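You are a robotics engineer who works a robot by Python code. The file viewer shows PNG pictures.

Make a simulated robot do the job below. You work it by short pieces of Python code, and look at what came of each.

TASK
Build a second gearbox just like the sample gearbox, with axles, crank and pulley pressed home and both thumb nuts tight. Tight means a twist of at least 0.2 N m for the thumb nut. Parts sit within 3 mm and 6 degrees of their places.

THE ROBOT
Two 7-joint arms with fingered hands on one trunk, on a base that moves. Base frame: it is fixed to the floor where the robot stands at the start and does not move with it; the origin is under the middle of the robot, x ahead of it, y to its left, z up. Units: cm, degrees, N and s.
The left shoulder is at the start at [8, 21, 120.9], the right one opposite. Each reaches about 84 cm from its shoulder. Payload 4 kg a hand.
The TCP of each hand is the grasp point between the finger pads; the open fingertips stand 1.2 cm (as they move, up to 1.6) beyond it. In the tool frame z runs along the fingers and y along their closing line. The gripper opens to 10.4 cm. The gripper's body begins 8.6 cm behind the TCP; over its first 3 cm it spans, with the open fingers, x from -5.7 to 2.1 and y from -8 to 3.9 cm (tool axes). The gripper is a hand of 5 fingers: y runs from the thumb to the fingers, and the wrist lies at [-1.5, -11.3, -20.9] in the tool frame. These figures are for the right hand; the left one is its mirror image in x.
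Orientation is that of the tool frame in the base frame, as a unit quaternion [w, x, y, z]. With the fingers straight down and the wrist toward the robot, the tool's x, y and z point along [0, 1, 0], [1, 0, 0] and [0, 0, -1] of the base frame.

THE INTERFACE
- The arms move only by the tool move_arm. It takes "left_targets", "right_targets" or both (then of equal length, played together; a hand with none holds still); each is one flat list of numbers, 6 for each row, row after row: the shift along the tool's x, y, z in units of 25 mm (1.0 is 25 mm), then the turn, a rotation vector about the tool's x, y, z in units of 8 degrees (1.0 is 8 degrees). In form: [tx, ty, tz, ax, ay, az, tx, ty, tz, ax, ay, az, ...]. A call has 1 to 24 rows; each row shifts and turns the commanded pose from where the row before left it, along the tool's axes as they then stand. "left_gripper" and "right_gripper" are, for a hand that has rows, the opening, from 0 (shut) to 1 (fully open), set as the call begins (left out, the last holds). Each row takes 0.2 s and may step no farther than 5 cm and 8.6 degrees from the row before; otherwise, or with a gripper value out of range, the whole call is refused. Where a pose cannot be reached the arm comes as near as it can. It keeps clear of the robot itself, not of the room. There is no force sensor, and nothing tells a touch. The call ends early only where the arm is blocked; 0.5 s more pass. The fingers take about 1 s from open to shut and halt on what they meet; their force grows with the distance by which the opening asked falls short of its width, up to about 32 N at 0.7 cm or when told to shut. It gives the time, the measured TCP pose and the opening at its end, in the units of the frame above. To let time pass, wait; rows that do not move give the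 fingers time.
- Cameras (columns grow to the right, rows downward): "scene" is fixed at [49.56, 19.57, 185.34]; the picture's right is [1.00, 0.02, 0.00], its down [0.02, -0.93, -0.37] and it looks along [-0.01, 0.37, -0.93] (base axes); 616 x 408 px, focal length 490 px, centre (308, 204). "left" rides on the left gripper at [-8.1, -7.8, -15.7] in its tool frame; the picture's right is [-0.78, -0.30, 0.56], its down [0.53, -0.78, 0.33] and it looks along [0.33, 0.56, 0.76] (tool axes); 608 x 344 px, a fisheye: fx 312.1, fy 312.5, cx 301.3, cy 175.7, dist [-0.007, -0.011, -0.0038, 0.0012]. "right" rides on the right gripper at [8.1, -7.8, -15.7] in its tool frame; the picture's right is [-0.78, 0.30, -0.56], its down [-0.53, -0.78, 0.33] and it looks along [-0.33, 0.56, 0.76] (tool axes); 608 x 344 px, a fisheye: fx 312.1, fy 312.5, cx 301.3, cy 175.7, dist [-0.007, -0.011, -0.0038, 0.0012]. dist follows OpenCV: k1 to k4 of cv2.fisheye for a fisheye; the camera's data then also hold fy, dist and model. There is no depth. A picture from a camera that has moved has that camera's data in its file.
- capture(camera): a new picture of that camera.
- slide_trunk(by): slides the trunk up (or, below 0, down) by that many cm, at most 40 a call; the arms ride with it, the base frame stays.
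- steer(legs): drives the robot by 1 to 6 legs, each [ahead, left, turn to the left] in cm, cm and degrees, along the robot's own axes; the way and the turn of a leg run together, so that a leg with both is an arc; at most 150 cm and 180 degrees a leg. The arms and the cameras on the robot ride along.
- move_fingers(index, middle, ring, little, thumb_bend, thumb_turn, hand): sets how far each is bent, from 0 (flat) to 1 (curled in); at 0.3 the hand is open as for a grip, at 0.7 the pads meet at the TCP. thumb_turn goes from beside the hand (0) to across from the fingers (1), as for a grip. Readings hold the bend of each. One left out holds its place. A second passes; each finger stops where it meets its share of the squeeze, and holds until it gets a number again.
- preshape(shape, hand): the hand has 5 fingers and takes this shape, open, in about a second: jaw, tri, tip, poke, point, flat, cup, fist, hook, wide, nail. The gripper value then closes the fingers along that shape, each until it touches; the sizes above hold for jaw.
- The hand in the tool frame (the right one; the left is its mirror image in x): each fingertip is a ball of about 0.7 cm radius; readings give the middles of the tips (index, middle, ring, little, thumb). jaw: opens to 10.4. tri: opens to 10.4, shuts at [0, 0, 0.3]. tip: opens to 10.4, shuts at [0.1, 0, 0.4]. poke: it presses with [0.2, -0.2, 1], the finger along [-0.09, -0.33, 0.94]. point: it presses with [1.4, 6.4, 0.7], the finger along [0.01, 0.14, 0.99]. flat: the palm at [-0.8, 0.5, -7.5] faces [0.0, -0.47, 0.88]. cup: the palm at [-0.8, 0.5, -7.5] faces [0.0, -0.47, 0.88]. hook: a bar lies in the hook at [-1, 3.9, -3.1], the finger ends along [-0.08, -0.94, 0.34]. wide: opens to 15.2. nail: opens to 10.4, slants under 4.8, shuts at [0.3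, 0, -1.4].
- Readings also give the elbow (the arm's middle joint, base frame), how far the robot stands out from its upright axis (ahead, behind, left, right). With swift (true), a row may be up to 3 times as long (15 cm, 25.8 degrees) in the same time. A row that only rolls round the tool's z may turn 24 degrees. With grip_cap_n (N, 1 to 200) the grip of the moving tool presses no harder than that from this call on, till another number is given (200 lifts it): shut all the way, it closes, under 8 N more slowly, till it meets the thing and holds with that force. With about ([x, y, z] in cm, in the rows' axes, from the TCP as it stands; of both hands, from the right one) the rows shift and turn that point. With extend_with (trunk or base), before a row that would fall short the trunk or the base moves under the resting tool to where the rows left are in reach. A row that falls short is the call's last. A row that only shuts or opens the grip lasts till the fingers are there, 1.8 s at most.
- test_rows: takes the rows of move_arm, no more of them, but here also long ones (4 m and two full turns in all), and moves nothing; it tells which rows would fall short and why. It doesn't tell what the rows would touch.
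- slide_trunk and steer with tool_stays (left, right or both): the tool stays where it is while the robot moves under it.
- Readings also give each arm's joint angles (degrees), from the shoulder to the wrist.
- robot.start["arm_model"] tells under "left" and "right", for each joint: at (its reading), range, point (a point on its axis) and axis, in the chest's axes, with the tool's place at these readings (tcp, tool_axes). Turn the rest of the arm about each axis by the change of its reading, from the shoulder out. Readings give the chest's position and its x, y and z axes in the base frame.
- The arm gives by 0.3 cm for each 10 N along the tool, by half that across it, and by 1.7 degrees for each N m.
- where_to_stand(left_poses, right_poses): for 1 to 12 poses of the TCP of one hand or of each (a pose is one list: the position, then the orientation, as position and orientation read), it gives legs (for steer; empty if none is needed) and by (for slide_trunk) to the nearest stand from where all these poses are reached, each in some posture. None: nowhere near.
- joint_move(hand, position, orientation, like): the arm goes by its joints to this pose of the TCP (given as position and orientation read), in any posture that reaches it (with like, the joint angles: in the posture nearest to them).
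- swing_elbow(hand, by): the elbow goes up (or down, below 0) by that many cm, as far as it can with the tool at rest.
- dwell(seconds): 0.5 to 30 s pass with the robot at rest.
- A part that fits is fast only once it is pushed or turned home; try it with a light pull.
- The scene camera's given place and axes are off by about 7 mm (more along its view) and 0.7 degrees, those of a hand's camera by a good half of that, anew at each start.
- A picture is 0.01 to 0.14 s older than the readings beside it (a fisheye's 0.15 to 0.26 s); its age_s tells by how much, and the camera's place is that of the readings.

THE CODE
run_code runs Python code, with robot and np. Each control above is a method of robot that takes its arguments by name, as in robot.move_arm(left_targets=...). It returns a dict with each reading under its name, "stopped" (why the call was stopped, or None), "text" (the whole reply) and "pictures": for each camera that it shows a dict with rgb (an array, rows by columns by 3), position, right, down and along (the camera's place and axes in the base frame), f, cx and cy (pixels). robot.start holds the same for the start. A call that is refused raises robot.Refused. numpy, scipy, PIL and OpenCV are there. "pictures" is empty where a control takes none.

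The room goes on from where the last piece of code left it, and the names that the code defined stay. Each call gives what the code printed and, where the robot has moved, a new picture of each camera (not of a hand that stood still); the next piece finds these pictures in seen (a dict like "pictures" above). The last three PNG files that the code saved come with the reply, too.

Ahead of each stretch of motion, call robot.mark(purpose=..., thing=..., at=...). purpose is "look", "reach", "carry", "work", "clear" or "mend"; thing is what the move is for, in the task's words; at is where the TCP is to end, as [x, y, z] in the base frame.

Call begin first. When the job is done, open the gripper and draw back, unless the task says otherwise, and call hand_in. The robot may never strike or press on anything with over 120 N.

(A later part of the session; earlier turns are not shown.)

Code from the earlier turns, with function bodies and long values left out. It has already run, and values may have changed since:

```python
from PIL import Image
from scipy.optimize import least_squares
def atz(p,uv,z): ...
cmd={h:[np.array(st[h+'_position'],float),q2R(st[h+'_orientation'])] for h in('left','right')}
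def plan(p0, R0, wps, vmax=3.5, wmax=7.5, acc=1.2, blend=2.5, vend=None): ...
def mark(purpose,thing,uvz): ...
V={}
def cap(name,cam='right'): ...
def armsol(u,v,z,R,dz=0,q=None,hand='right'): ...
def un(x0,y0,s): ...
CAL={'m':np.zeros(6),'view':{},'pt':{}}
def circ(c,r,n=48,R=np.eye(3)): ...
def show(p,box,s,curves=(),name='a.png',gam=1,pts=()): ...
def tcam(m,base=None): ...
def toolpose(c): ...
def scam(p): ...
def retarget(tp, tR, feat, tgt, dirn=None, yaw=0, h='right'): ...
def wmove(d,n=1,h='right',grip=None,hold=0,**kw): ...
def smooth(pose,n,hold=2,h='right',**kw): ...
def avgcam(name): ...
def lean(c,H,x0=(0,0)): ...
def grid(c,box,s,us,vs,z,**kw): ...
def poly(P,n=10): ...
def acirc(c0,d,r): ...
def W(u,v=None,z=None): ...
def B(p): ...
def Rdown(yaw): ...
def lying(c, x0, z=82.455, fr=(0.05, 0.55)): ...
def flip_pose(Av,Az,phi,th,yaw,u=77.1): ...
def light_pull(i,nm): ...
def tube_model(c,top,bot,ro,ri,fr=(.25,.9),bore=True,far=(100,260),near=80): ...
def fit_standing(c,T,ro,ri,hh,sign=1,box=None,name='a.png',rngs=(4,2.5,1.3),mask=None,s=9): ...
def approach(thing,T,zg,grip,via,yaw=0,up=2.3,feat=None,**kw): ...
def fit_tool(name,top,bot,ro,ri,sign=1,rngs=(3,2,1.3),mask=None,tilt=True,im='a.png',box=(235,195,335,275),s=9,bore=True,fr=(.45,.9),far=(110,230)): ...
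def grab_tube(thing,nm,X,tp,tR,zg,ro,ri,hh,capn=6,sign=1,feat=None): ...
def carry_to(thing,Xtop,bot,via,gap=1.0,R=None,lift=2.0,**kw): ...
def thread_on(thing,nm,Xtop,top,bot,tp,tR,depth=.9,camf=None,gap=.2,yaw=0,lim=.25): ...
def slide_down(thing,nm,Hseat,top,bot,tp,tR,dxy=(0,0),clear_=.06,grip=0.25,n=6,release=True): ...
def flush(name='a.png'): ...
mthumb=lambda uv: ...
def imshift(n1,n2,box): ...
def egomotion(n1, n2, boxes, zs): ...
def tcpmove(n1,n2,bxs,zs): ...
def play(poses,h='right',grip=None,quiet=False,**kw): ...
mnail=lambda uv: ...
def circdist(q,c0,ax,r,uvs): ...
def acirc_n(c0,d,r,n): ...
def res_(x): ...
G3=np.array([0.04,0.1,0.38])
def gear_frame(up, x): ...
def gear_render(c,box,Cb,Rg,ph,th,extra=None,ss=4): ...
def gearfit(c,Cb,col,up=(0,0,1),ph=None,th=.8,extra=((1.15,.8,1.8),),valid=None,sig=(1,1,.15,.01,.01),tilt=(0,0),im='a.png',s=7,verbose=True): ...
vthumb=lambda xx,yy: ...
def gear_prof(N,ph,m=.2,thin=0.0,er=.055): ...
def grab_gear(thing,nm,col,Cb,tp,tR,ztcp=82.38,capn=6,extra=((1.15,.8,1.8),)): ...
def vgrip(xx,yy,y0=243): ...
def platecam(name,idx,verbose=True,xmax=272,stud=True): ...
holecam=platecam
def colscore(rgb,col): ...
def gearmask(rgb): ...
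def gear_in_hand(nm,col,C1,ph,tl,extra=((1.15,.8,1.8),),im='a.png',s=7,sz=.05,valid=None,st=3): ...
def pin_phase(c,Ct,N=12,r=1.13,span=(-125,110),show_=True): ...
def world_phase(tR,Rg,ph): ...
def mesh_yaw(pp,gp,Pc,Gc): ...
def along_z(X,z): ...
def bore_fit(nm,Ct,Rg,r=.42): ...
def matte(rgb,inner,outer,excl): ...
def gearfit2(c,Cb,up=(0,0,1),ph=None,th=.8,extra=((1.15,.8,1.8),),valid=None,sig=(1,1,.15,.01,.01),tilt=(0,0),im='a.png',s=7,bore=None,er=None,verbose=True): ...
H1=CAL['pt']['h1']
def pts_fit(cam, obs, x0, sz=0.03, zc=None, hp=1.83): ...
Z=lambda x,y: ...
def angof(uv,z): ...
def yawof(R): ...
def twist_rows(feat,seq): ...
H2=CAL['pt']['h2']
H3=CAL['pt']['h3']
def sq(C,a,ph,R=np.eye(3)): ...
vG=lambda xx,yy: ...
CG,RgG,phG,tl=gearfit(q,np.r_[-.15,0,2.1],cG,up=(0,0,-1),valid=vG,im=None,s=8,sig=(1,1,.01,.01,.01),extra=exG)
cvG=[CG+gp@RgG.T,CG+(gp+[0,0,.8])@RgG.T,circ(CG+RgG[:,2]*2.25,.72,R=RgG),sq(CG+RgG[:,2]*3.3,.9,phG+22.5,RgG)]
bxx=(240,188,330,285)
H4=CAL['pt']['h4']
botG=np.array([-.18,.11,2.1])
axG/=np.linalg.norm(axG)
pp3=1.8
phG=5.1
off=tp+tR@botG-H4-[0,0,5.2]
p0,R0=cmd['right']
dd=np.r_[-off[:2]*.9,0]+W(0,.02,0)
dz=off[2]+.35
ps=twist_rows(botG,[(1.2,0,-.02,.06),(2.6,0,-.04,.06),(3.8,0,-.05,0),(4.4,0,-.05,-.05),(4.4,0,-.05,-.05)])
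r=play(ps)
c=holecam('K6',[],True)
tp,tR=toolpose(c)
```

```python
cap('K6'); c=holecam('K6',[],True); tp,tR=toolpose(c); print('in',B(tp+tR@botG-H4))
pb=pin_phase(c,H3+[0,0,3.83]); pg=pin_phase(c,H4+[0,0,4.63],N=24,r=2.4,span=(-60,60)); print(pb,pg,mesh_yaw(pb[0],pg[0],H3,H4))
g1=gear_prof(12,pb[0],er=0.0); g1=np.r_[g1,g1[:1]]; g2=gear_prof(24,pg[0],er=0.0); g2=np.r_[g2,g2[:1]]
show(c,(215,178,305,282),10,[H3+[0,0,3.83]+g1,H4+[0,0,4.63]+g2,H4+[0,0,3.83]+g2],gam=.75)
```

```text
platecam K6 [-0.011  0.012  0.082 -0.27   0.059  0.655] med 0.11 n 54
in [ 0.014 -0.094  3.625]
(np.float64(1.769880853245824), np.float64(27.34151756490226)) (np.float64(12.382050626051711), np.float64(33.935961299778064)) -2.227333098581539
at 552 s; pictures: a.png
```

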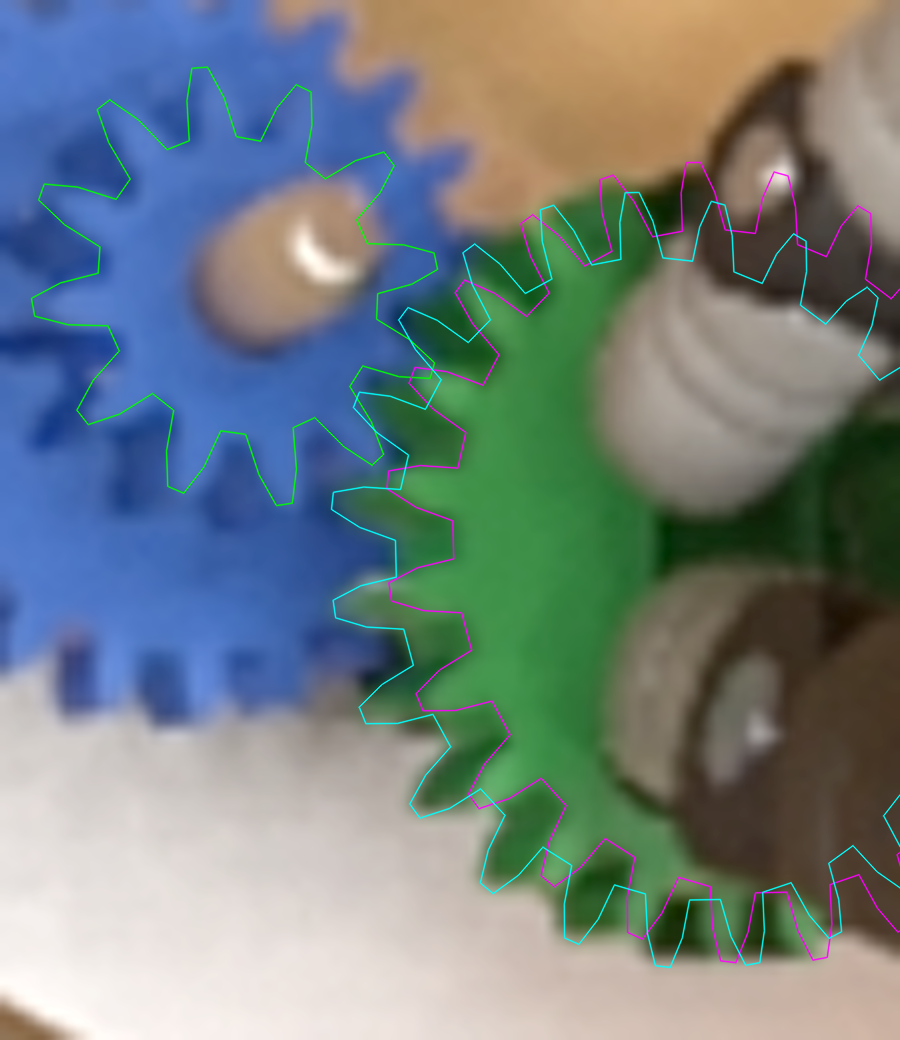

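```python
for nm,zb in (('K3',5.45),('K4',4.8),('K5',3.83),('K6',3.83)):
    cc=CAL['C'][nm]; t_,R_=toolpose(cc)
    ctr=H4+[0,0,zb+.8]
    if nm=='K3': ctr=t_+R_@botG+[0,0,.8]
    pb=pin_phase(cc,H3+[0,0,3.83]); pbb=pin_phase(cc,H3+[0,0,2.8],N=24,r=2.4,span=(-100,60))
    print(nm,'blue pin %.1f big %.1f'%(pb[0],pbb[0]),'green',[round(pin_phase(cc,ctr,N=24,r=rr,span=sp)[0],1) for rr in (2.3,2.45) for sp in ((-60,60),(-40,40))],'hand',round(world_phase(R_,RgG,phG)%15,1))
# ideal check with the meshed pairs
cc=CAL['C']['K5']
print(mesh_yaw(pin_phase(cc,H2+[0,0,2.83])[0],pin_phase(cc,H3+[0,0,2.8],N=24,r=2.4,span=(-100,60))[0],H2,H3), mesh_yaw(pin_phase(cc,H1+[0,0,1.83])[0],pin_phase(cc,H2+[0,0,1.8],N=24,r=2.4,span=(-100,60))[0],H1,H2))
a=show(CAL['C']['K5'],(225,200,275,255),13,name=None,gam=.7); b=show(CAL['C']['K6'],(225,200,275,255),13,name=None,gam=.7); Image.fromarray(np.hstack([a,b])).save('a.png')
```

```text
K3 blue pin 2.3 big 13.5 green [np.float64(10.2), np.float64(10.3), np.float64(10.5), np.float64(10.8)] hand 10.2
K4 blue pin 1.9 big 9.6 green [np.float64(12.2), np.float64(12.2), np.float64(12.2), np.float64(12.4)] hand 10.3
K5 blue pin 2.5 big 9.9 green [np.float64(11.6), np.float64(11.9), np.float64(11.7), np.float64(12.1)] hand 10.3
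K6 blue pin 1.8 big 8.9 green [np.float64(12.4), np.float64(12.7), np.float64(12.4), np.float64(13.1)] hand 14.1
0.04213576005410857 -3.1780109665113514
at 552 s; pictures: a.png
```

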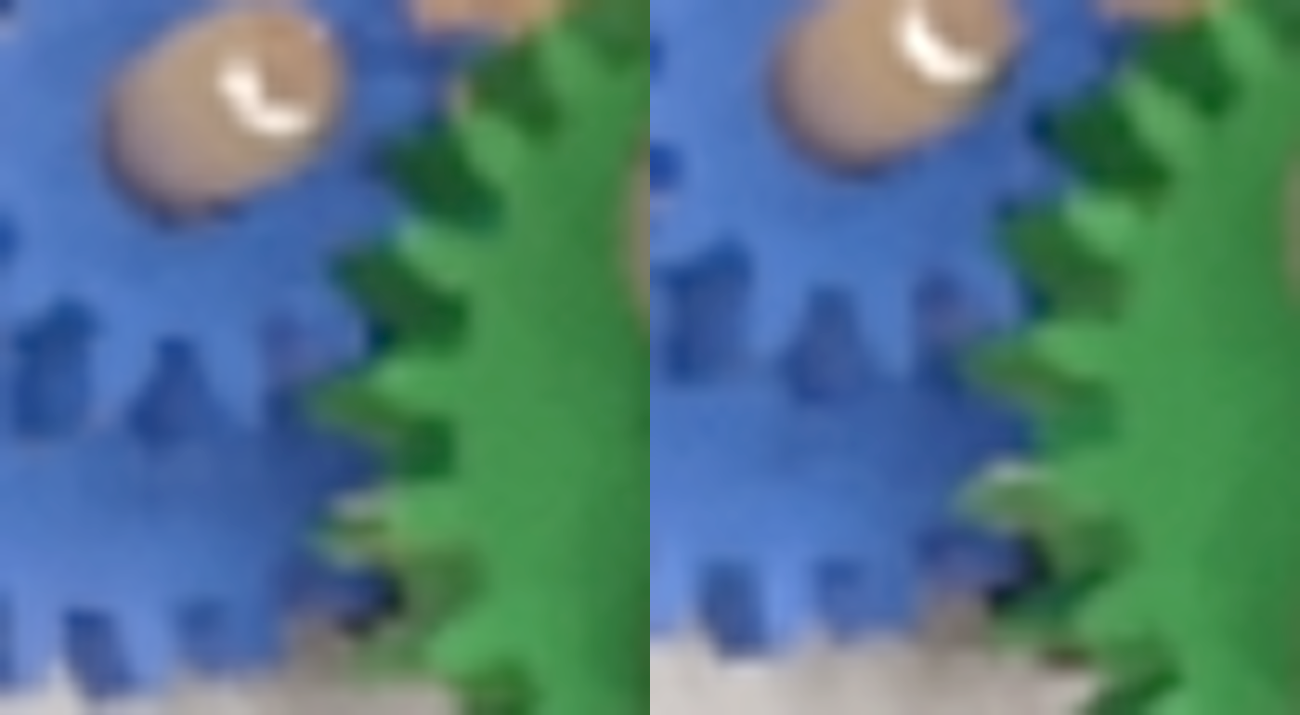

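```python
ps=twist_rows(botG,[(0,0,0,.2),(-.8,0,.02,.42),(-2,0,.03,.45),(-2.7,0,.03,.3),(-2.7,0,.03,.05),(-2.7,0,.03,-.1),(-2.7,0,.03,-.1),(-2.7,0,.03,-.1)])
mark('work','green gear',B(ps[-1][0])); r=play(ps)
cap('K7'); c=holecam('K7',[],True); tp,tR=toolpose(c); print('in',B(tp+tR@botG-H4),B(tR@axG))
pb=pin_phase(c,H3+[0,0,3.83]); pg=pin_phase(c,H4+[0,0,4.63],N=24,r=2.4,span=(-60,60)); print(pb,pg,mesh_yaw(pb[0],pg[0],H3,H4))
show(c,(200,175,328,282),8,[],gam=.75)
```

```text
t=553.8 right uvz [86.901 55.508 87.43 ] err [ 0.119 -0.398  0.338] rot err [-0.191 -0.265 -0.125] gap 0.24 stopped None
platecam K7 [-0.037  0.018 -0.024 -0.073 -0.031  0.064] med 0.09 n 50
in [-0.027 -0.063  3.623] [-0.001 -0.003 -1.   ]
(np.float64(1.3056164020930738), np.float64(22.496890594700716)) (np.float64(12.132054130525482), np.float64(34.13746114238189)) -1.7452043774789558
at 554 s; pictures: scene, a.png
```

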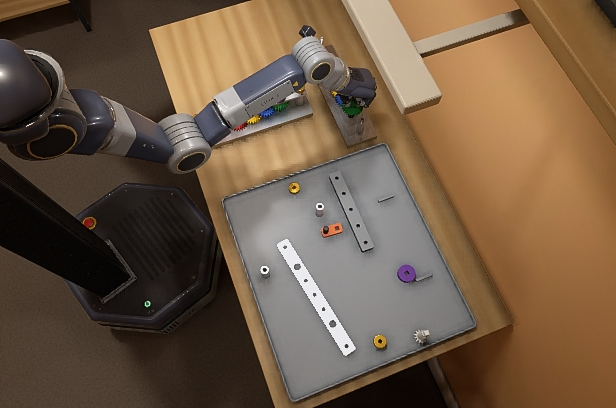

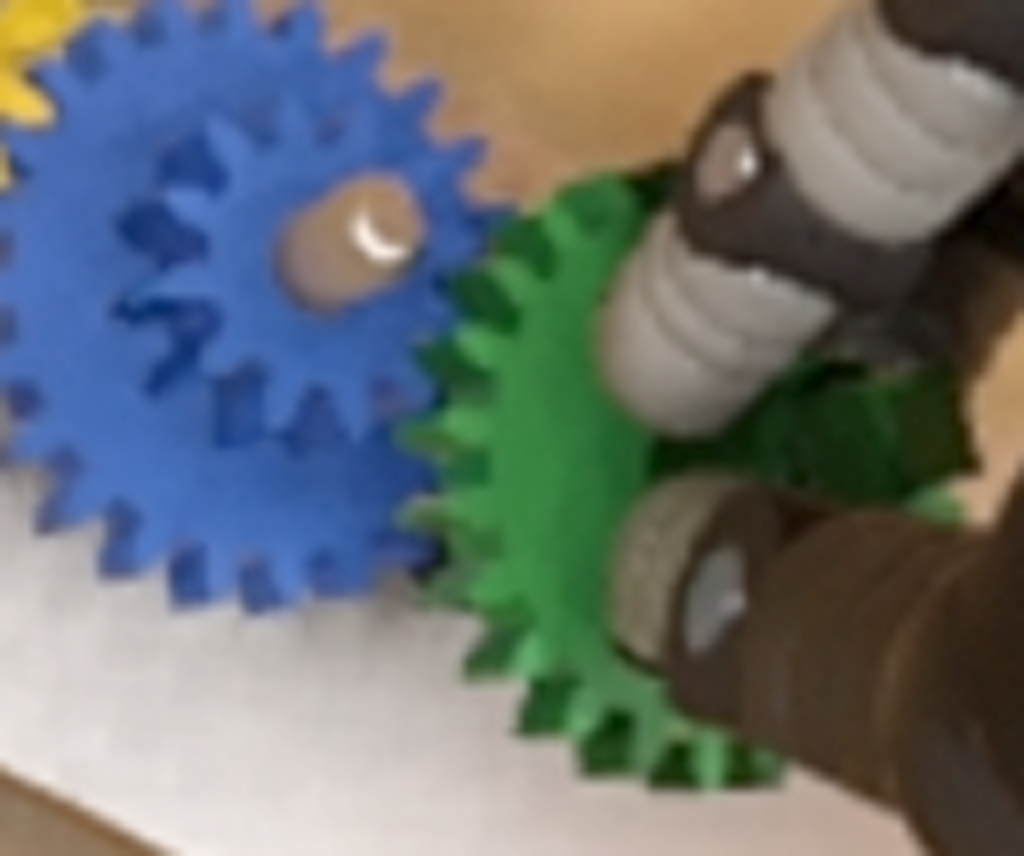

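```python
ps=twist_rows(botG,[(0,0,-.04,.3),(0,0,-.08,.65),(-.8,0,-.1,.75),(-1.8,0,-.1,.75),(-1.8,0,-.1,.75),(-1.8,0,-.1,.75)])
mark('work','green gear',B(ps[-1][0])); r=play(ps)
cap('K8'); c=holecam('K8',[],True); tp,tR=toolpose(c); zb=(tp+tR@botG-H4)[2]; print('in',B(tp+tR@botG-H4),B(tR@axG))
pb=pin_phase(c,H3+[0,0,3.83]); pg=pin_phase(c,H4+[0,0,zb+.2+.8],N=24,r=2.4,span=(-60,60)); print(pb,pg,mesh_yaw(pb[0],pg[0],H3,H4),world_phase(tR,RgG,phG)%15)
g1=gear_prof(12,pb[0],er=0.0); g1=np.r_[g1,g1[:1]]; g2=gear_prof(24,pg[0],er=0.0); g2=np.r_[g2,g2[:1]]
show(c,(215,178,305,282),10,[H3+[0,0,3.83]+g1,H4+[0,0,zb+1]+g2,H4+[0,0,zb+.2]+g2],gam=.75)
print(imshift('K7','K8',(262,245,290,276)))
```

```text
t=555.1 right uvz [86.937 55.623 88.04 ] err [ 0.147 -0.184  0.198] rot err [ 0.194  0.128 -0.241] gap 0.24 stopped None
platecam K8 [ 0.021  0.025  0.037 -0.068  0.058  0.041] med 0.08 n 51
in [ 0.042 -0.043  4.182] [-0.006  0.003 -1.   ]
(np.float64(0.754778300918939), np.float64(35.03275628028992)) (np.float64(9.892811557628693), np.float64(34.963016372596826)) 0.7694572460049187 10.196611802398209
[-0.282  0.479]
at 555 s; pictures: scene, right, a.png
```

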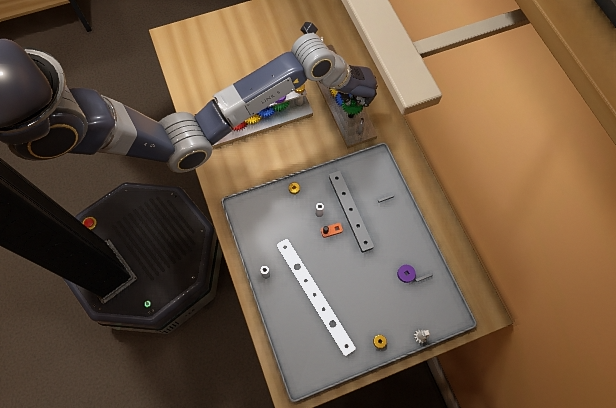

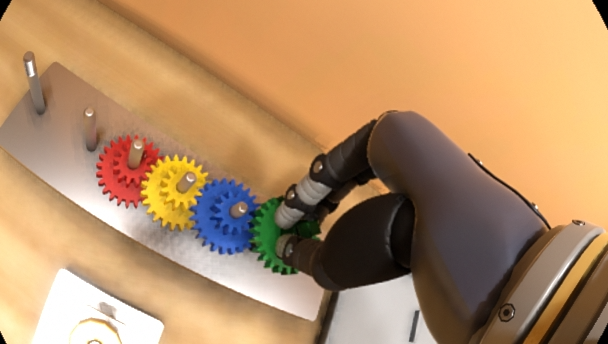

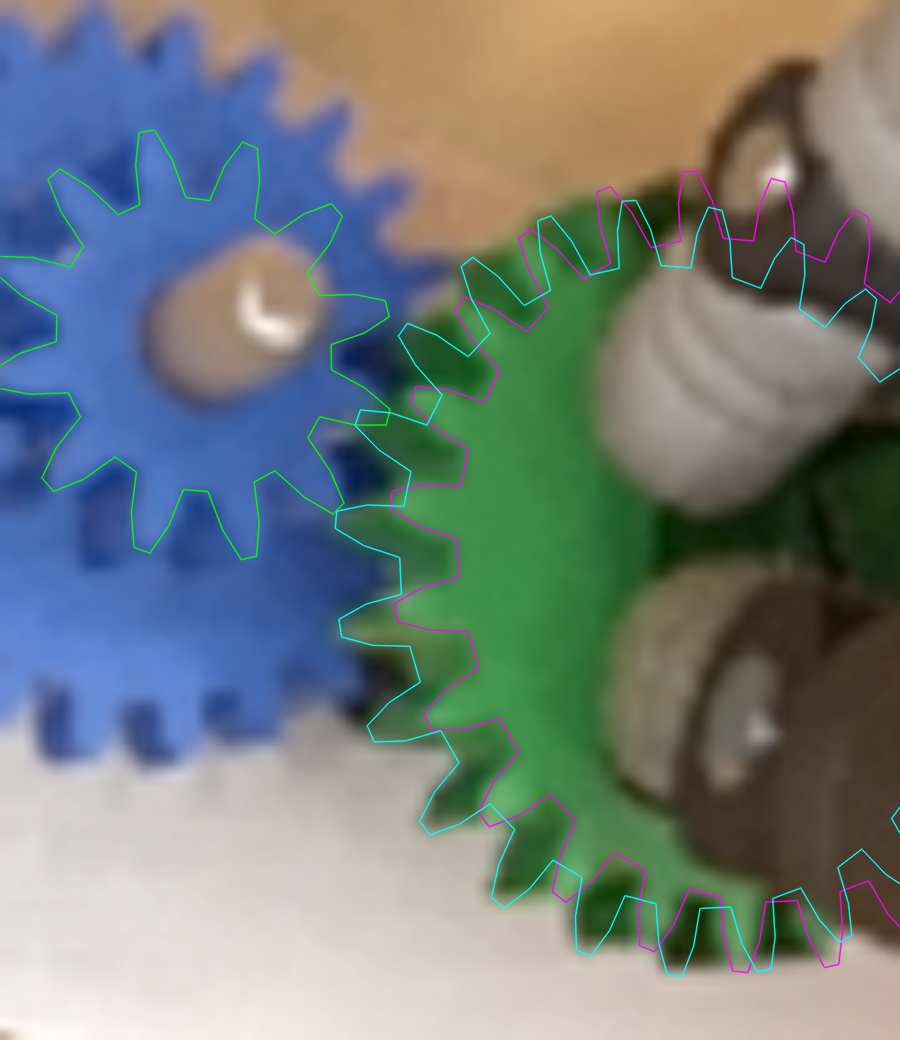

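```python
ps=twist_rows(botG,[(.2,0,0,-.12),(.4,0,0,-.4),(.4,0,0,-.7),(.4,0,0,-.85),(.4,0,0,-.85),(.4,0,0,-.85)])
mark('carry','green gear',B(ps[-1][0])); r=play(ps)
cap('K9'); c=holecam('K9',[],True); tp,tR=toolpose(c); zb=(tp+tR@botG-H4)[2]; print('in',B(tp+tR@botG-H4),B(tR@axG))
print(imshift('K8','K9',(262,245,290,276)))
show(c,(200,175,328,282),8,[],gam=.75)
```

```text
t=556.4 right uvz [87.011 55.539 87.28 ] err [ 0.223 -0.268  0.288] rot err [ 0.193  0.129 -0.641] gap 0.24 stopped None
platecam K9 [ 0.005  0.079 -0.059 -0.056 -0.016 -0.005] med 0.07 n 48
in [ 0.021 -0.074  3.377] [-0.006  0.003 -1.   ]
[-0.354 -0.284]
at 556 s; pictures: scene, right, a.png
```

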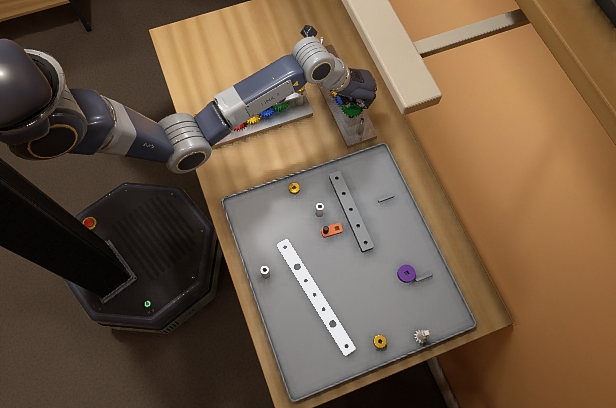

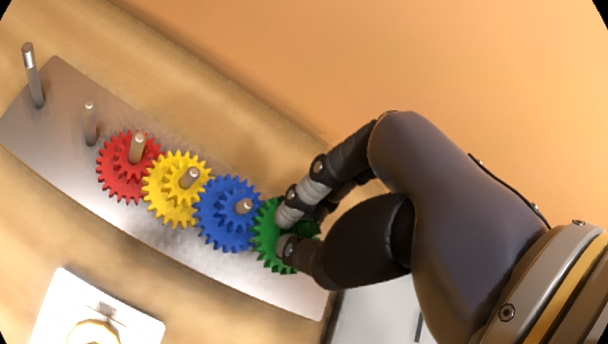

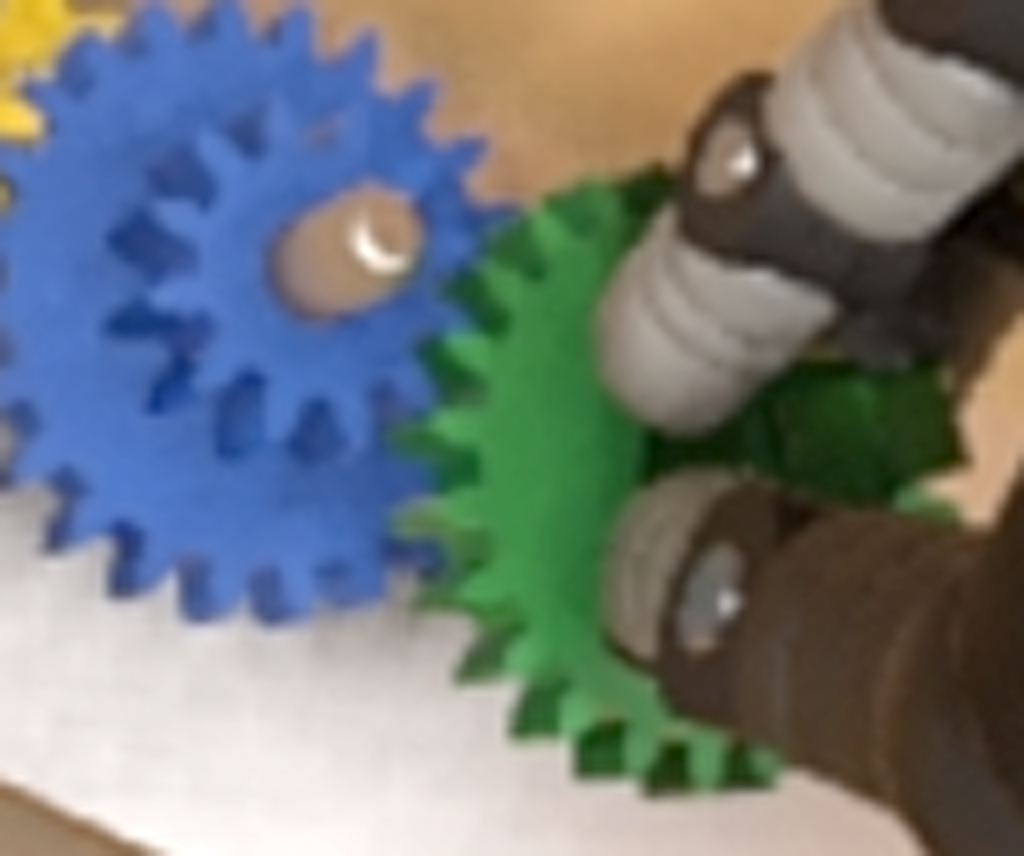

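```python
ps=twist_rows(botG,[(0,0,0,-.15),(0,0,0,-.4),(0,0,0,-.48),(0,0,0,-.48),(0,0,0,-.48)])
mark('carry','green gear',B(ps[-1][0])); r=play(ps)
cap('K10'); c=holecam('K10',[],True); tp,tR=toolpose(c); zb=(tp+tR@botG-H4)[2]; print('in',B(tp+tR@botG-H4),B(tR@axG))
print(imshift('K9','K10',(262,245,290,276)))
show(c,(200,175,328,282),8,[],gam=.75)
```

```text
t=557.7 right uvz [86.903 55.54  86.76 ] err [ 0.115 -0.268  0.248] rot err [ 0.257  0.035 -0.547] gap 0.24 stopped None
platecam K10 [ 0.019 -0.011  0.018 -0.021  0.045  0.051] med 0.06 n 47
in [ 0.03  -0.063  2.899] [-0.003  0.004 -1.   ]
[0.577 0.017]
at 558 s; pictures: scene, right, a.png
```

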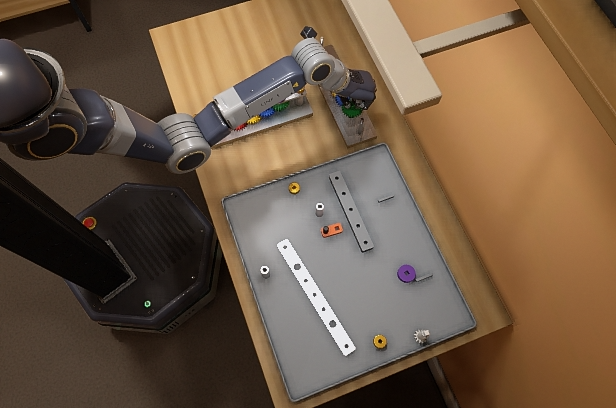

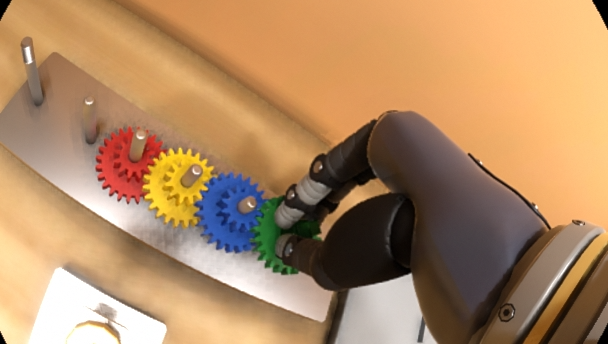

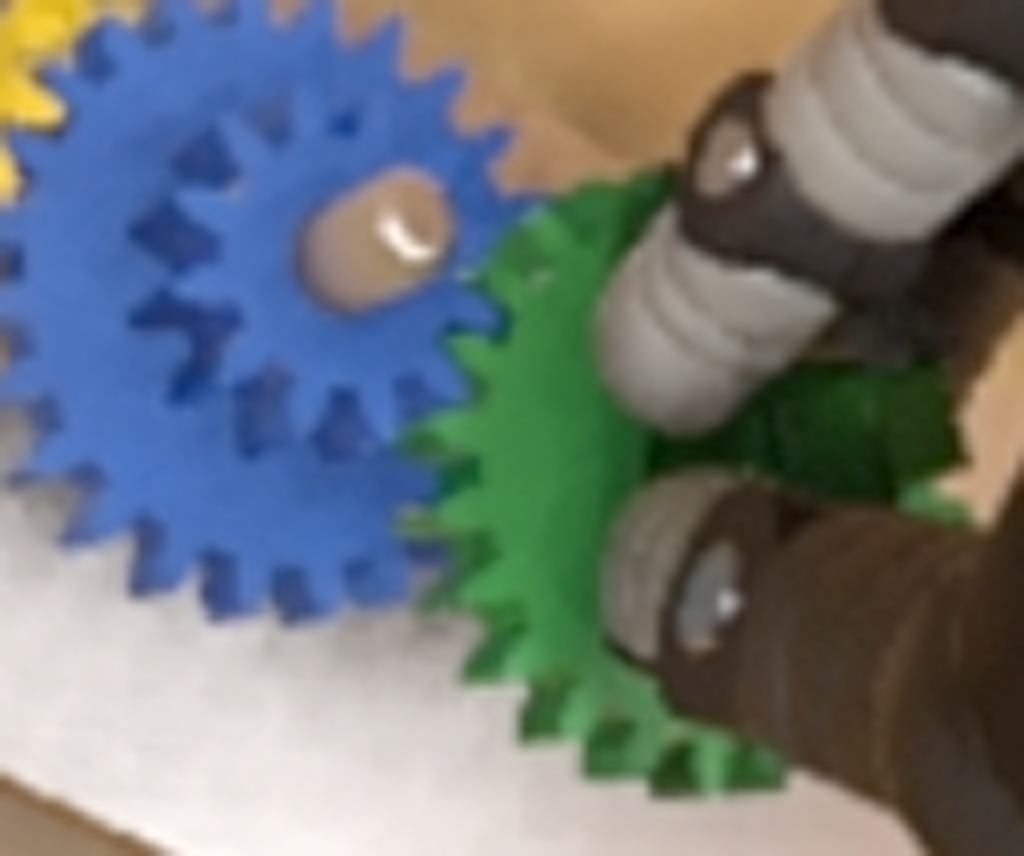

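```python
sp=scam(robot.capture(camera='scene')['pictures']['scene'])
X0=W(79.5,2,80.5)
show(sp,(405,322,440,350),26,[circ(X0,1.4),circ(X0+[0,0,.9],1.4),circ(X0+[0,0,5.25],.72),circ(X0+[0,0,6.3],.5)],name='a.png',gam=1.3)
for yw in (-10,-20,-30):
    print(yw,armsol(79.5,2,84.9,Rdown(yw)),armsol(79.5,2,89,Rdown(yw)))
```

```text
-10 (array([ 68.157,  67.741,  23.531,   4.   ,   9.809, -45.281, -58.333]), np.float64(0.6109593642235374), [array([ 31.373,  45.989, 133.805]), array([ 31.363,  46.   , 126.805]), array([ 36.841,  39.731, 123.385]), array([ 49.765,  26.152, 113.708]), array([ 55.32 ,  18.177, 112.383]), array([ 67.605,   3.257, 105.856]), array([ 71.797,   2.395, 100.315])]) (array([ 67.111,  68.513,  21.232,  10.781,   9.903, -53.213, -54.593]), np.float64(0.006270822493867165), [array([ 31.373,  45.989, 133.805]), array([ 31.363,  46.   , 126.805]), array([ 36.985,  39.798, 123.498]), array([ 50.179,  26.321, 114.045]), array([ 55.693,  18.209, 113.979]), array([ 68.064,   2.505, 109.921]), array([ 72.211,   1.769, 104.327])])
-20 (array([ 65.833,  64.595,  19.362,  10.144,   7.526, -43.963, -43.853]), np.float64(0.006172730607600801), [array([ 31.373,  45.989, 133.805]), array([ 31.363,  46.   , 126.805]), array([ 36.953,  40.103, 122.934]), array([ 49.919,  27.39 , 112.195]), array([ 55.712,  19.514, 111.4  ]), array([ 68.323,   4.483, 105.82 ]), array([ 72.28 ,   3.037, 100.227])]) (array([ 64.077,  62.521,  17.846,  22.299,   7.161, -53.394, -40.309]), np.float64(0.003214247433038627), [array([ 31.373,  45.989, 133.805]), array([ 31.363,  45.999, 126.805]), array([ 37.028,  40.38 , 122.642]), array([ 50.054,  28.322, 111.24 ]), array([ 55.698,  20.349, 112.12 ]), array([ 68.325,   4.479, 109.92 ]), array([ 72.282,   3.034, 104.326])])
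-30 (array([ 63.046,  59.742,  15.733,  19.271,   2.499, -44.022, -27.283]), np.float64(0.0033470265456536897), [array([ 31.373,  45.989, 133.805]), array([ 31.363,  45.999, 126.805]), array([ 36.976,  40.628, 122.26 ]), array([ 49.746,  29.161, 109.993]), array([ 55.814,  21.454, 109.952]), array([ 68.923,   6.382, 105.819]), array([ 72.57 ,   4.271, 100.227])]) (array([ 61.727,  59.049,  16.036,  28.663,   1.345, -52.402, -25.599]), np.float64(0.002230645873363562), [array([ 31.373,  45.989, 133.805]), array([ 31.363,  45.999, 126.805]), array([ 37.057,  40.797, 122.167]), array([ 49.986,  29.734, 109.695]), array([ 55.848,  21.994, 111.088]), array([ 68.924,   6.381, 109.919]), array([ 72.57 ,   4.27 , 104.326])])
at 558 s; pictures: a.png
```

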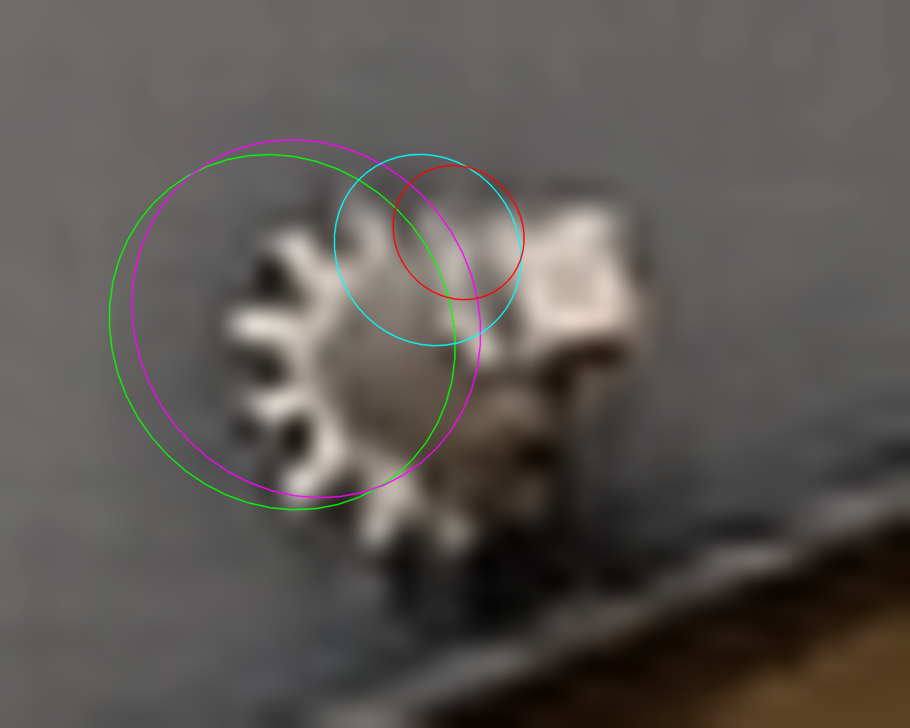

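```python
U=un(405,322,26)
Xa=np.ravel(atz(sp,np.array(U(572,285)),86.8)); Xb=np.ravel(atz(sp,np.array(U(405,368)),81.4)); print(B(Xa),B(Xb))
T=np.r_[(Xa[:2]+Xb[:2])/2,86.8]; CAL['pt']['wht']=T
t=B(cmd['right'][0]); mark('clear','green gear',(t[0],t[1],90.2))
r=wmove((0,0,0),1,grip=0.28,quiet=True); cap('K11')
ps=plan(*cmd['right'],[(W(t[0],t[1],90.2),cmd['right'][1])],1.8,4,.8,vend=1.2); r=play(ps+[ps[-1]],quiet=True); cap('K12')
r=approach('white pinion',T,84.5,0.3,[(t[0]-.5,t[1]-3,91.5,-3),(82,18,92,-22)],yaw=-28,up=3.4,feat=G3)
cap('L0'); c=avgcam('L0'); tp,tR=toolpose(c)
show(c,(200,180,340,300),7,[circ(np.r_[T[:2],80.5],1.4),circ(T,.5)],name='a.png',gam=.9)
show(V['K12'],(150,150,330,300),5,name='b.png',gam=.8)
```

```text
[80.141  1.333 86.8  ] [80.075  1.357 81.4  ]
t=565.5 right uvz [79.557  1.399 88.33 ] err [-0.274 -0.158  0.05 ] rot err [ 0.     0.    -0.486] gap 3.14 stopped None
at 565 s; pictures: scene, right, a.png, b.png
```

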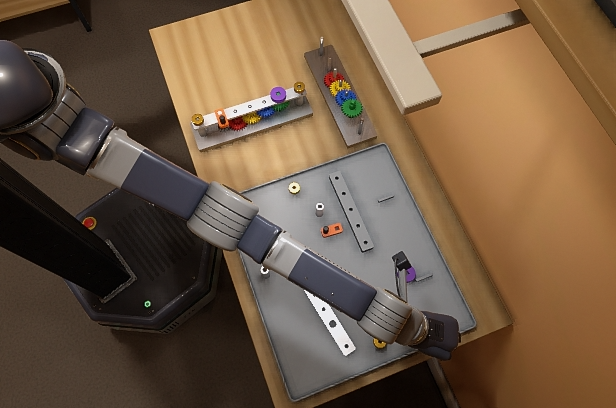

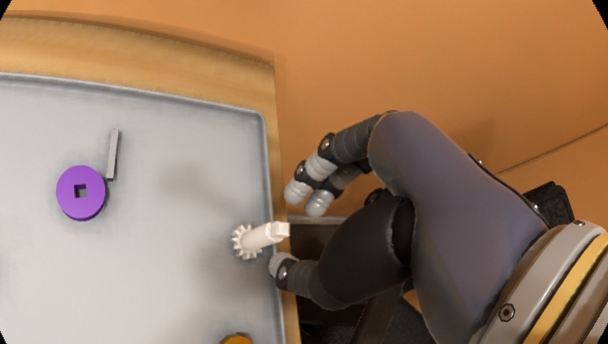

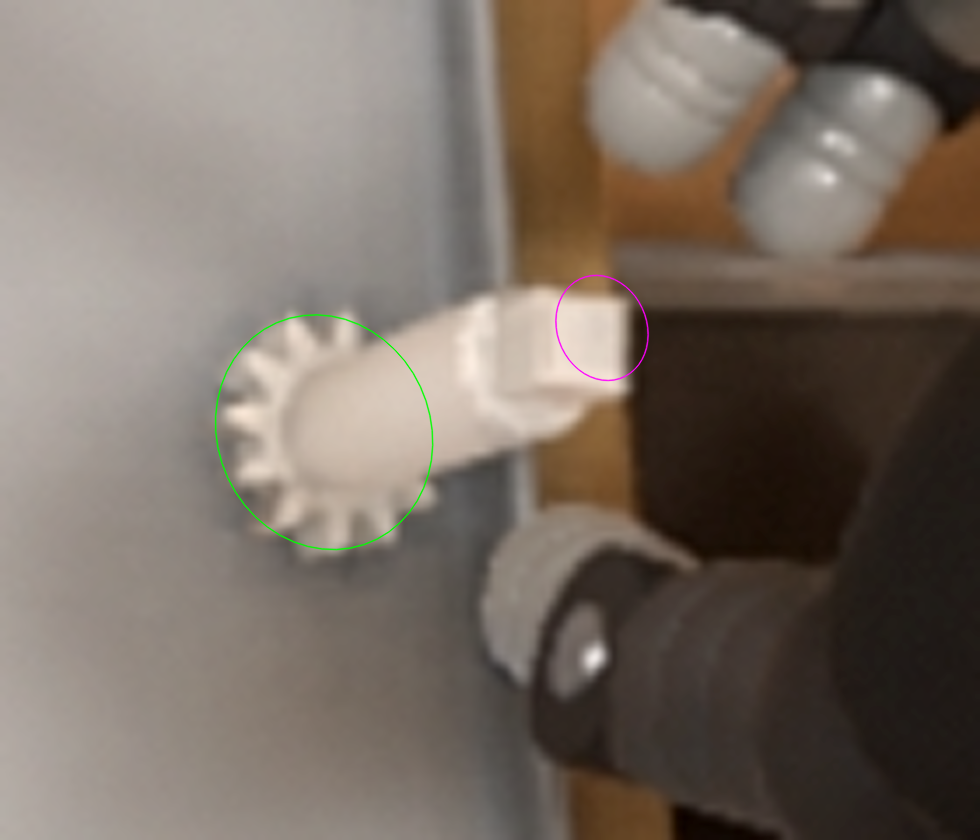

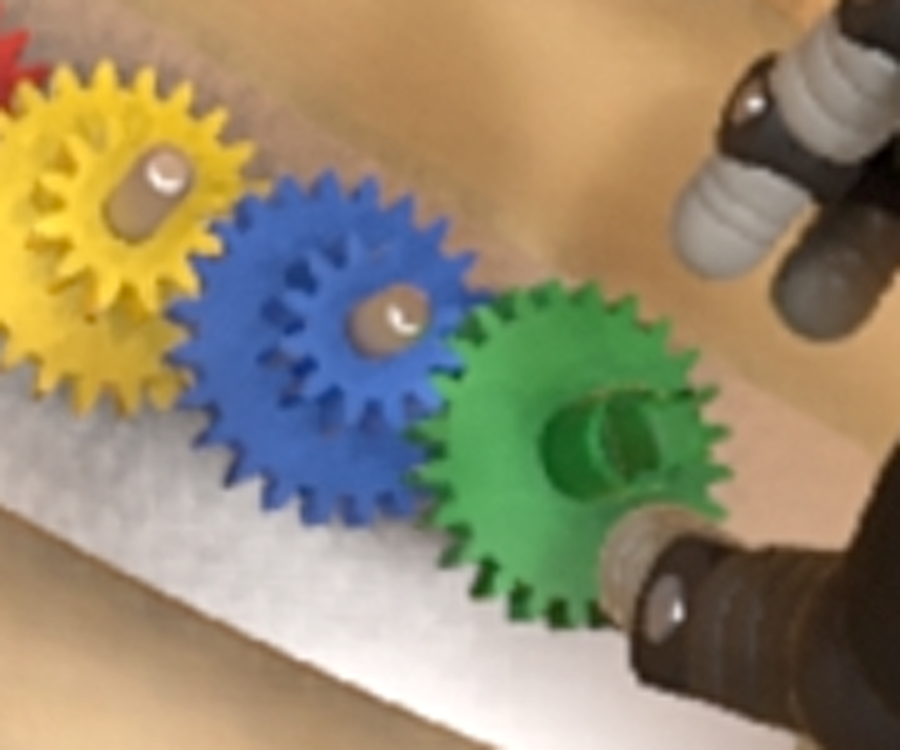

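```python
U=un(200,180,7)
tips=[(345,312),(293,313),(242,352),(223,412),(238,475),(272,520),(335,545),(390,540),(434,495)]
def fit_pinion(cam,uvs,C0,up=np.array([0,0,1.]),k=None):
    P=np.array([np.ravel(atz(cam,np.array(u_),C0[2])) for u_ in uvs])
    a0=np.degrees(np.arctan2(*(P[0]-C0)[1::-1])); k=np.arange(len(uvs)) if k is None else np.array(k)
    f=lambda x:(np.c_[x[0]+x[3]*np.cos(np.radians(x[2]+30*k)),x[1]+x[3]*np.sin(np.radians(x[2]+30*k))]-P[:,:2]).ravel()
    s=least_squares(f,np.r_[C0[:2],a0,1.4]); return np.r_[s.x[:2],C0[2]],s.x[2]%30,s.x[3],np.abs(s.fun).mean()
Cp,phW,rw,res=fit_pinion(c,[U(*t_) for t_ in tips],np.r_[T[:2],81.32]); print(B(Cp),phW,rw,res)
for z in (6.2,6.3,6.4): print(z,B(np.ravel(atz(c,np.array(U(583,342)),80.52+z))))
Cw=np.r_[Cp[:2],80.52]
g1=gear_prof(12,phW,er=0.02); g1=np.r_[g1,g1[:1]]
show(c,(222,212,298,268),14,[Cw+g1,Cw+[0,0,.8]+g1,circ(Cw+[0,0,.8],.72),circ(Cw+[0,0,5.25],.72),sq(Cw+[0,0,6.3],.9,phW)],name='a.png',gam=1.3)
```

```text
[80.035  1.554 81.32 ] 14.472815804851166 1.392725998324013 0.02830313051749083
6.2 [79.982  1.518 86.72 ]
6.3 [79.962  1.58  86.82 ]
6.4 [79.942  1.641 86.92 ]
at 565 s; pictures: a.png
```

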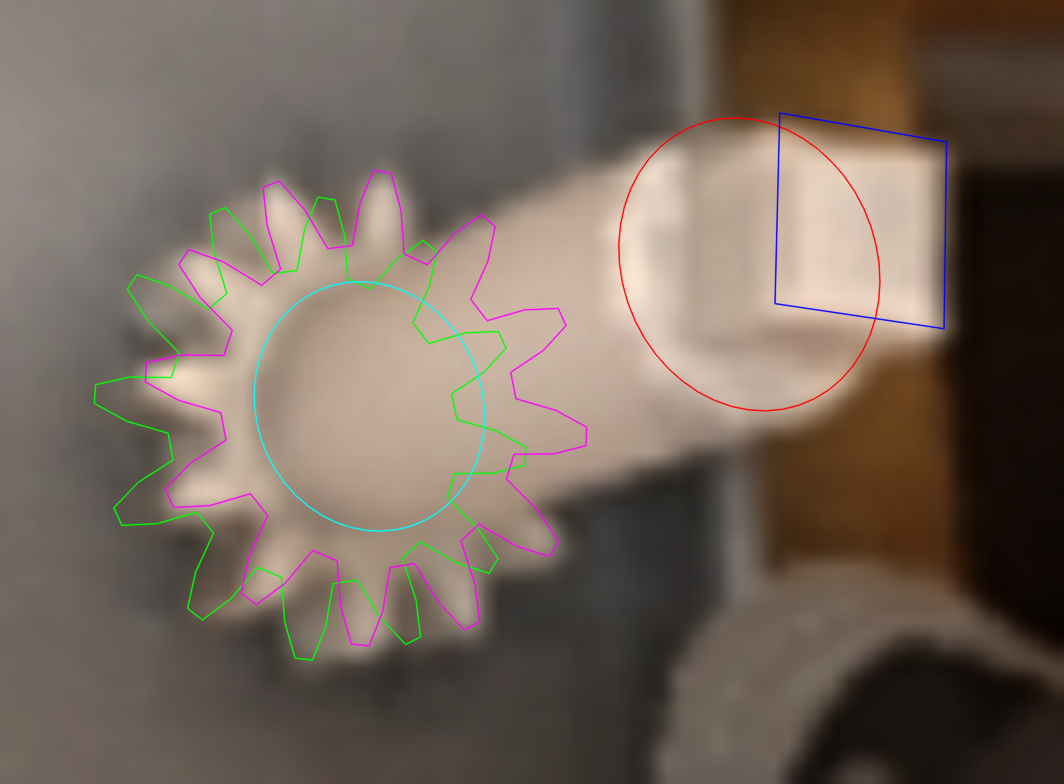

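```python
Cw=W(80.0,1.56,80.52); featW=np.array([-.03,.08,.38])
pz=retarget(tp,tR,featW,Cw+[0,0,3.85]); mark('reach','white pinion',B(pz[0])); smooth(pz,6,hold=1)
cap('L1o'); c=avgcam('L1o'); tp,tR=toolpose(c)
def wcurves(C,Rm,ph):
    g1=gear_prof(12,ph,er=0.02); g1=np.r_[g1,g1[:1]]
    return [C+(g1+[0,0,.8])@Rm.T,circ(C+Rm[:,2]*.8,.72,R=Rm),circ(C+Rm[:,2]*5.25,.72,R=Rm),sq(C+Rm[:,2]*6.3,.9,ph,Rm)]
show(c,(235,195,345,275),10,wcurves(Cw,np.eye(3),phW),name='a.png',gam=1.2); print(tR.T@(Cw-tp))
```

```text
t=566.9 right uvz [80.024  1.62  84.89 ] err [-0.189 -0.115  0.166] rot err [ 0.147 -0.068 -0.486] gap 3.14 stopped None
[-0.127  0.024  4.351]
at 567 s; pictures: scene, right, a.png
```

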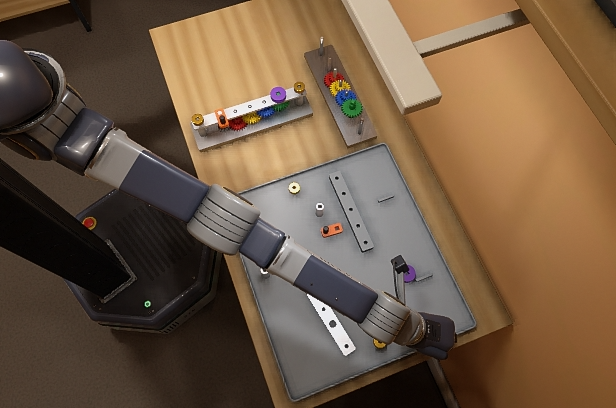

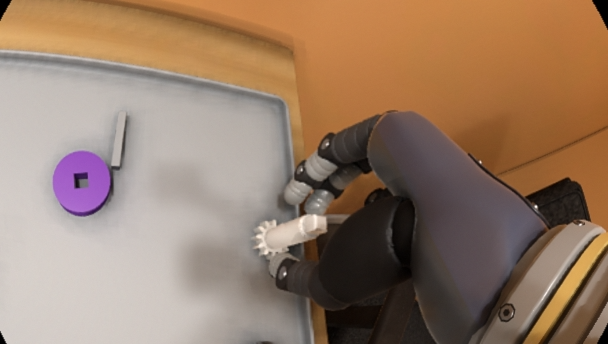

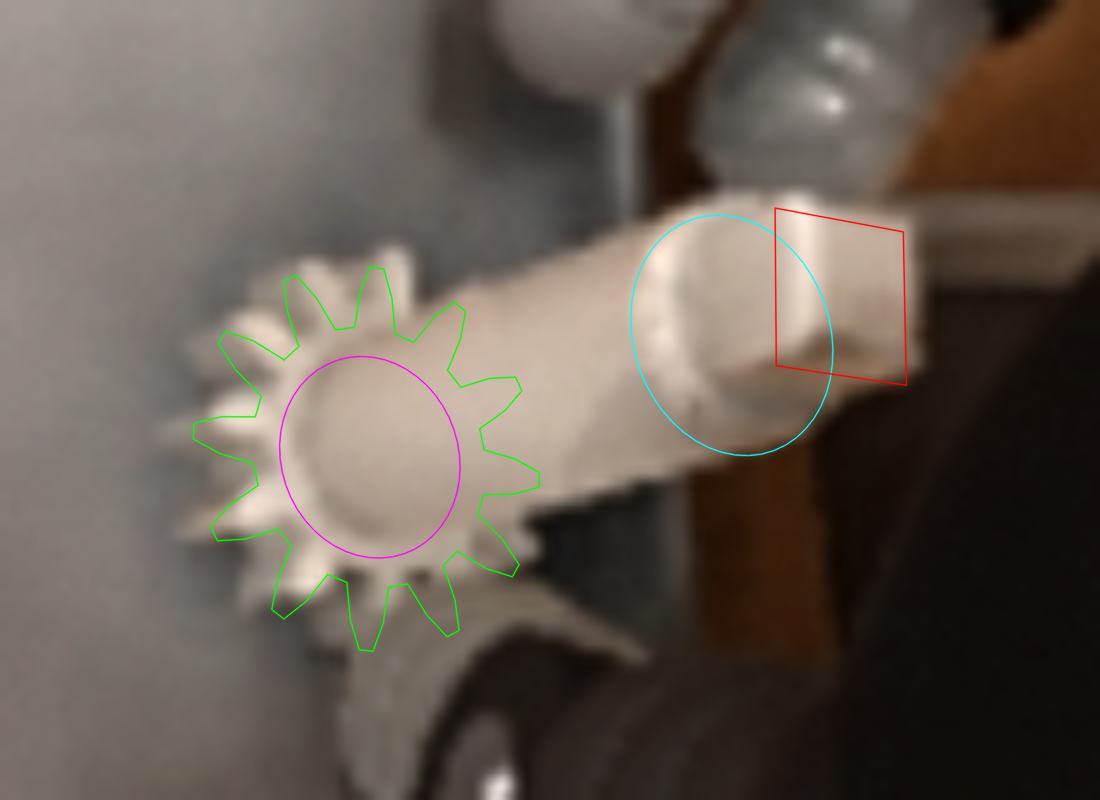

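```python
r=wmove((0,0,0),1,grip=0,grip_cap_n=6,hold=1); print(r['right_fingertips'])
cap('L1'); c=avgcam('L1'); tp,tR=toolpose(c)
show(c,(235,195,345,275),10,wcurves(Cw,np.eye(3),phW),name='a.png',gam=1.2); print(tR.T@(Cw-tp))
```

```text
t=568.6 right uvz [80.022  1.643 84.9  ] err [-0.191 -0.093  0.176] rot err [ 0.147 -0.068 -0.486] gap 0.66 stopped None
[[0.89, 0.62, 0.39], [-0.86, 1.15, 0.46], [-2.56, -0.66, -5.79], [-3.64, -0.8, -6.49], [0.11, -1.23, 0.29]]
[-0.142  0.034  4.366]
at 569 s; pictures: scene, right, a.png
```

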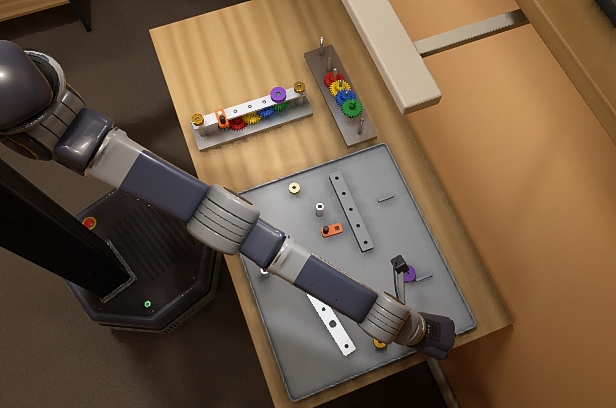

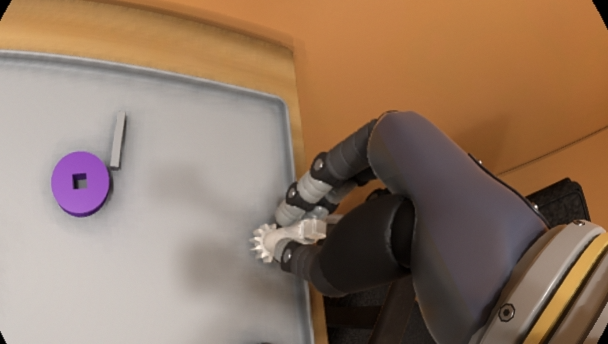

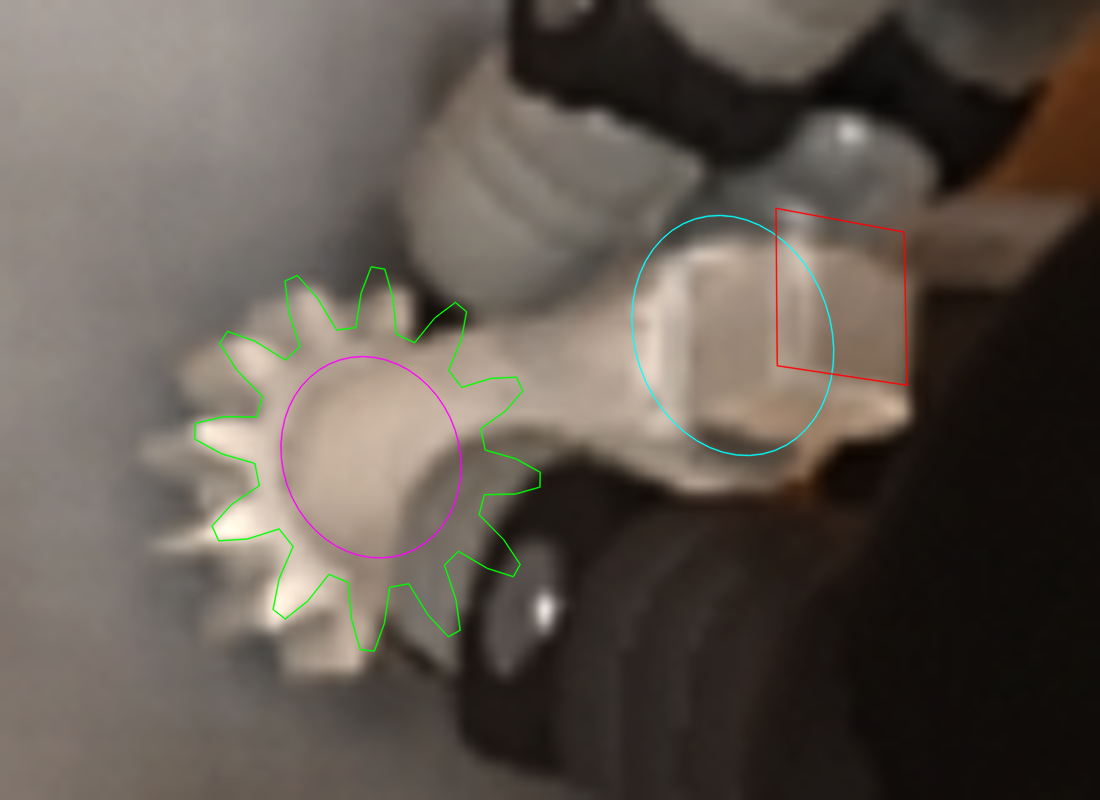

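```python
H0=CAL['pt']['h0']
for nm in ('K10','K12'):
    cc=holecam(nm,[],False); print(pin_phase(cc,H1+[0,0,.8],N=24,r=2.4,span=(-130,130)),pin_phase(cc,H1+[0,0,1.83]))
rp_=pin_phase(cc,H1+[0,0,.8],N=24,r=2.4,span=(-130,130))[0]
phW_tool0=(phW-1.0,yawof(tR))
cands=[]
for yw in np.arange(-20,11,.25):
    cands.append((abs(mesh_yaw(phW-1+yw+28,rp_,H0,H1)),yw))
yw=min(cands)[1]; print(yw)
print(armsol(86.8,69.8,92,Rdown(yw))[:2],armsol(86.8,69.8,86,Rdown(yw))[:2])
```

```text
(np.float64(13.666401160232148), np.float64(12.756443441327034)) (np.float64(8.868382753429618), np.float64(27.491969157374797))
(np.float64(12.632875252652934), np.float64(14.871223780242635)) (np.float64(9.561911416935994), np.float64(30.297661012990048))
-14.75
(array([-10.661,  49.72 ,   0.295,  49.868, -26.514, -73.141,  46.17 ]), np.float64(0.0019908359138698308)) (array([-10.651,  47.643,   0.359,  41.858, -28.348, -64.152,  51.092]), np.float64(0.0022097883410898203))
at 569 s; pictures: none, as the robot has not moved
```

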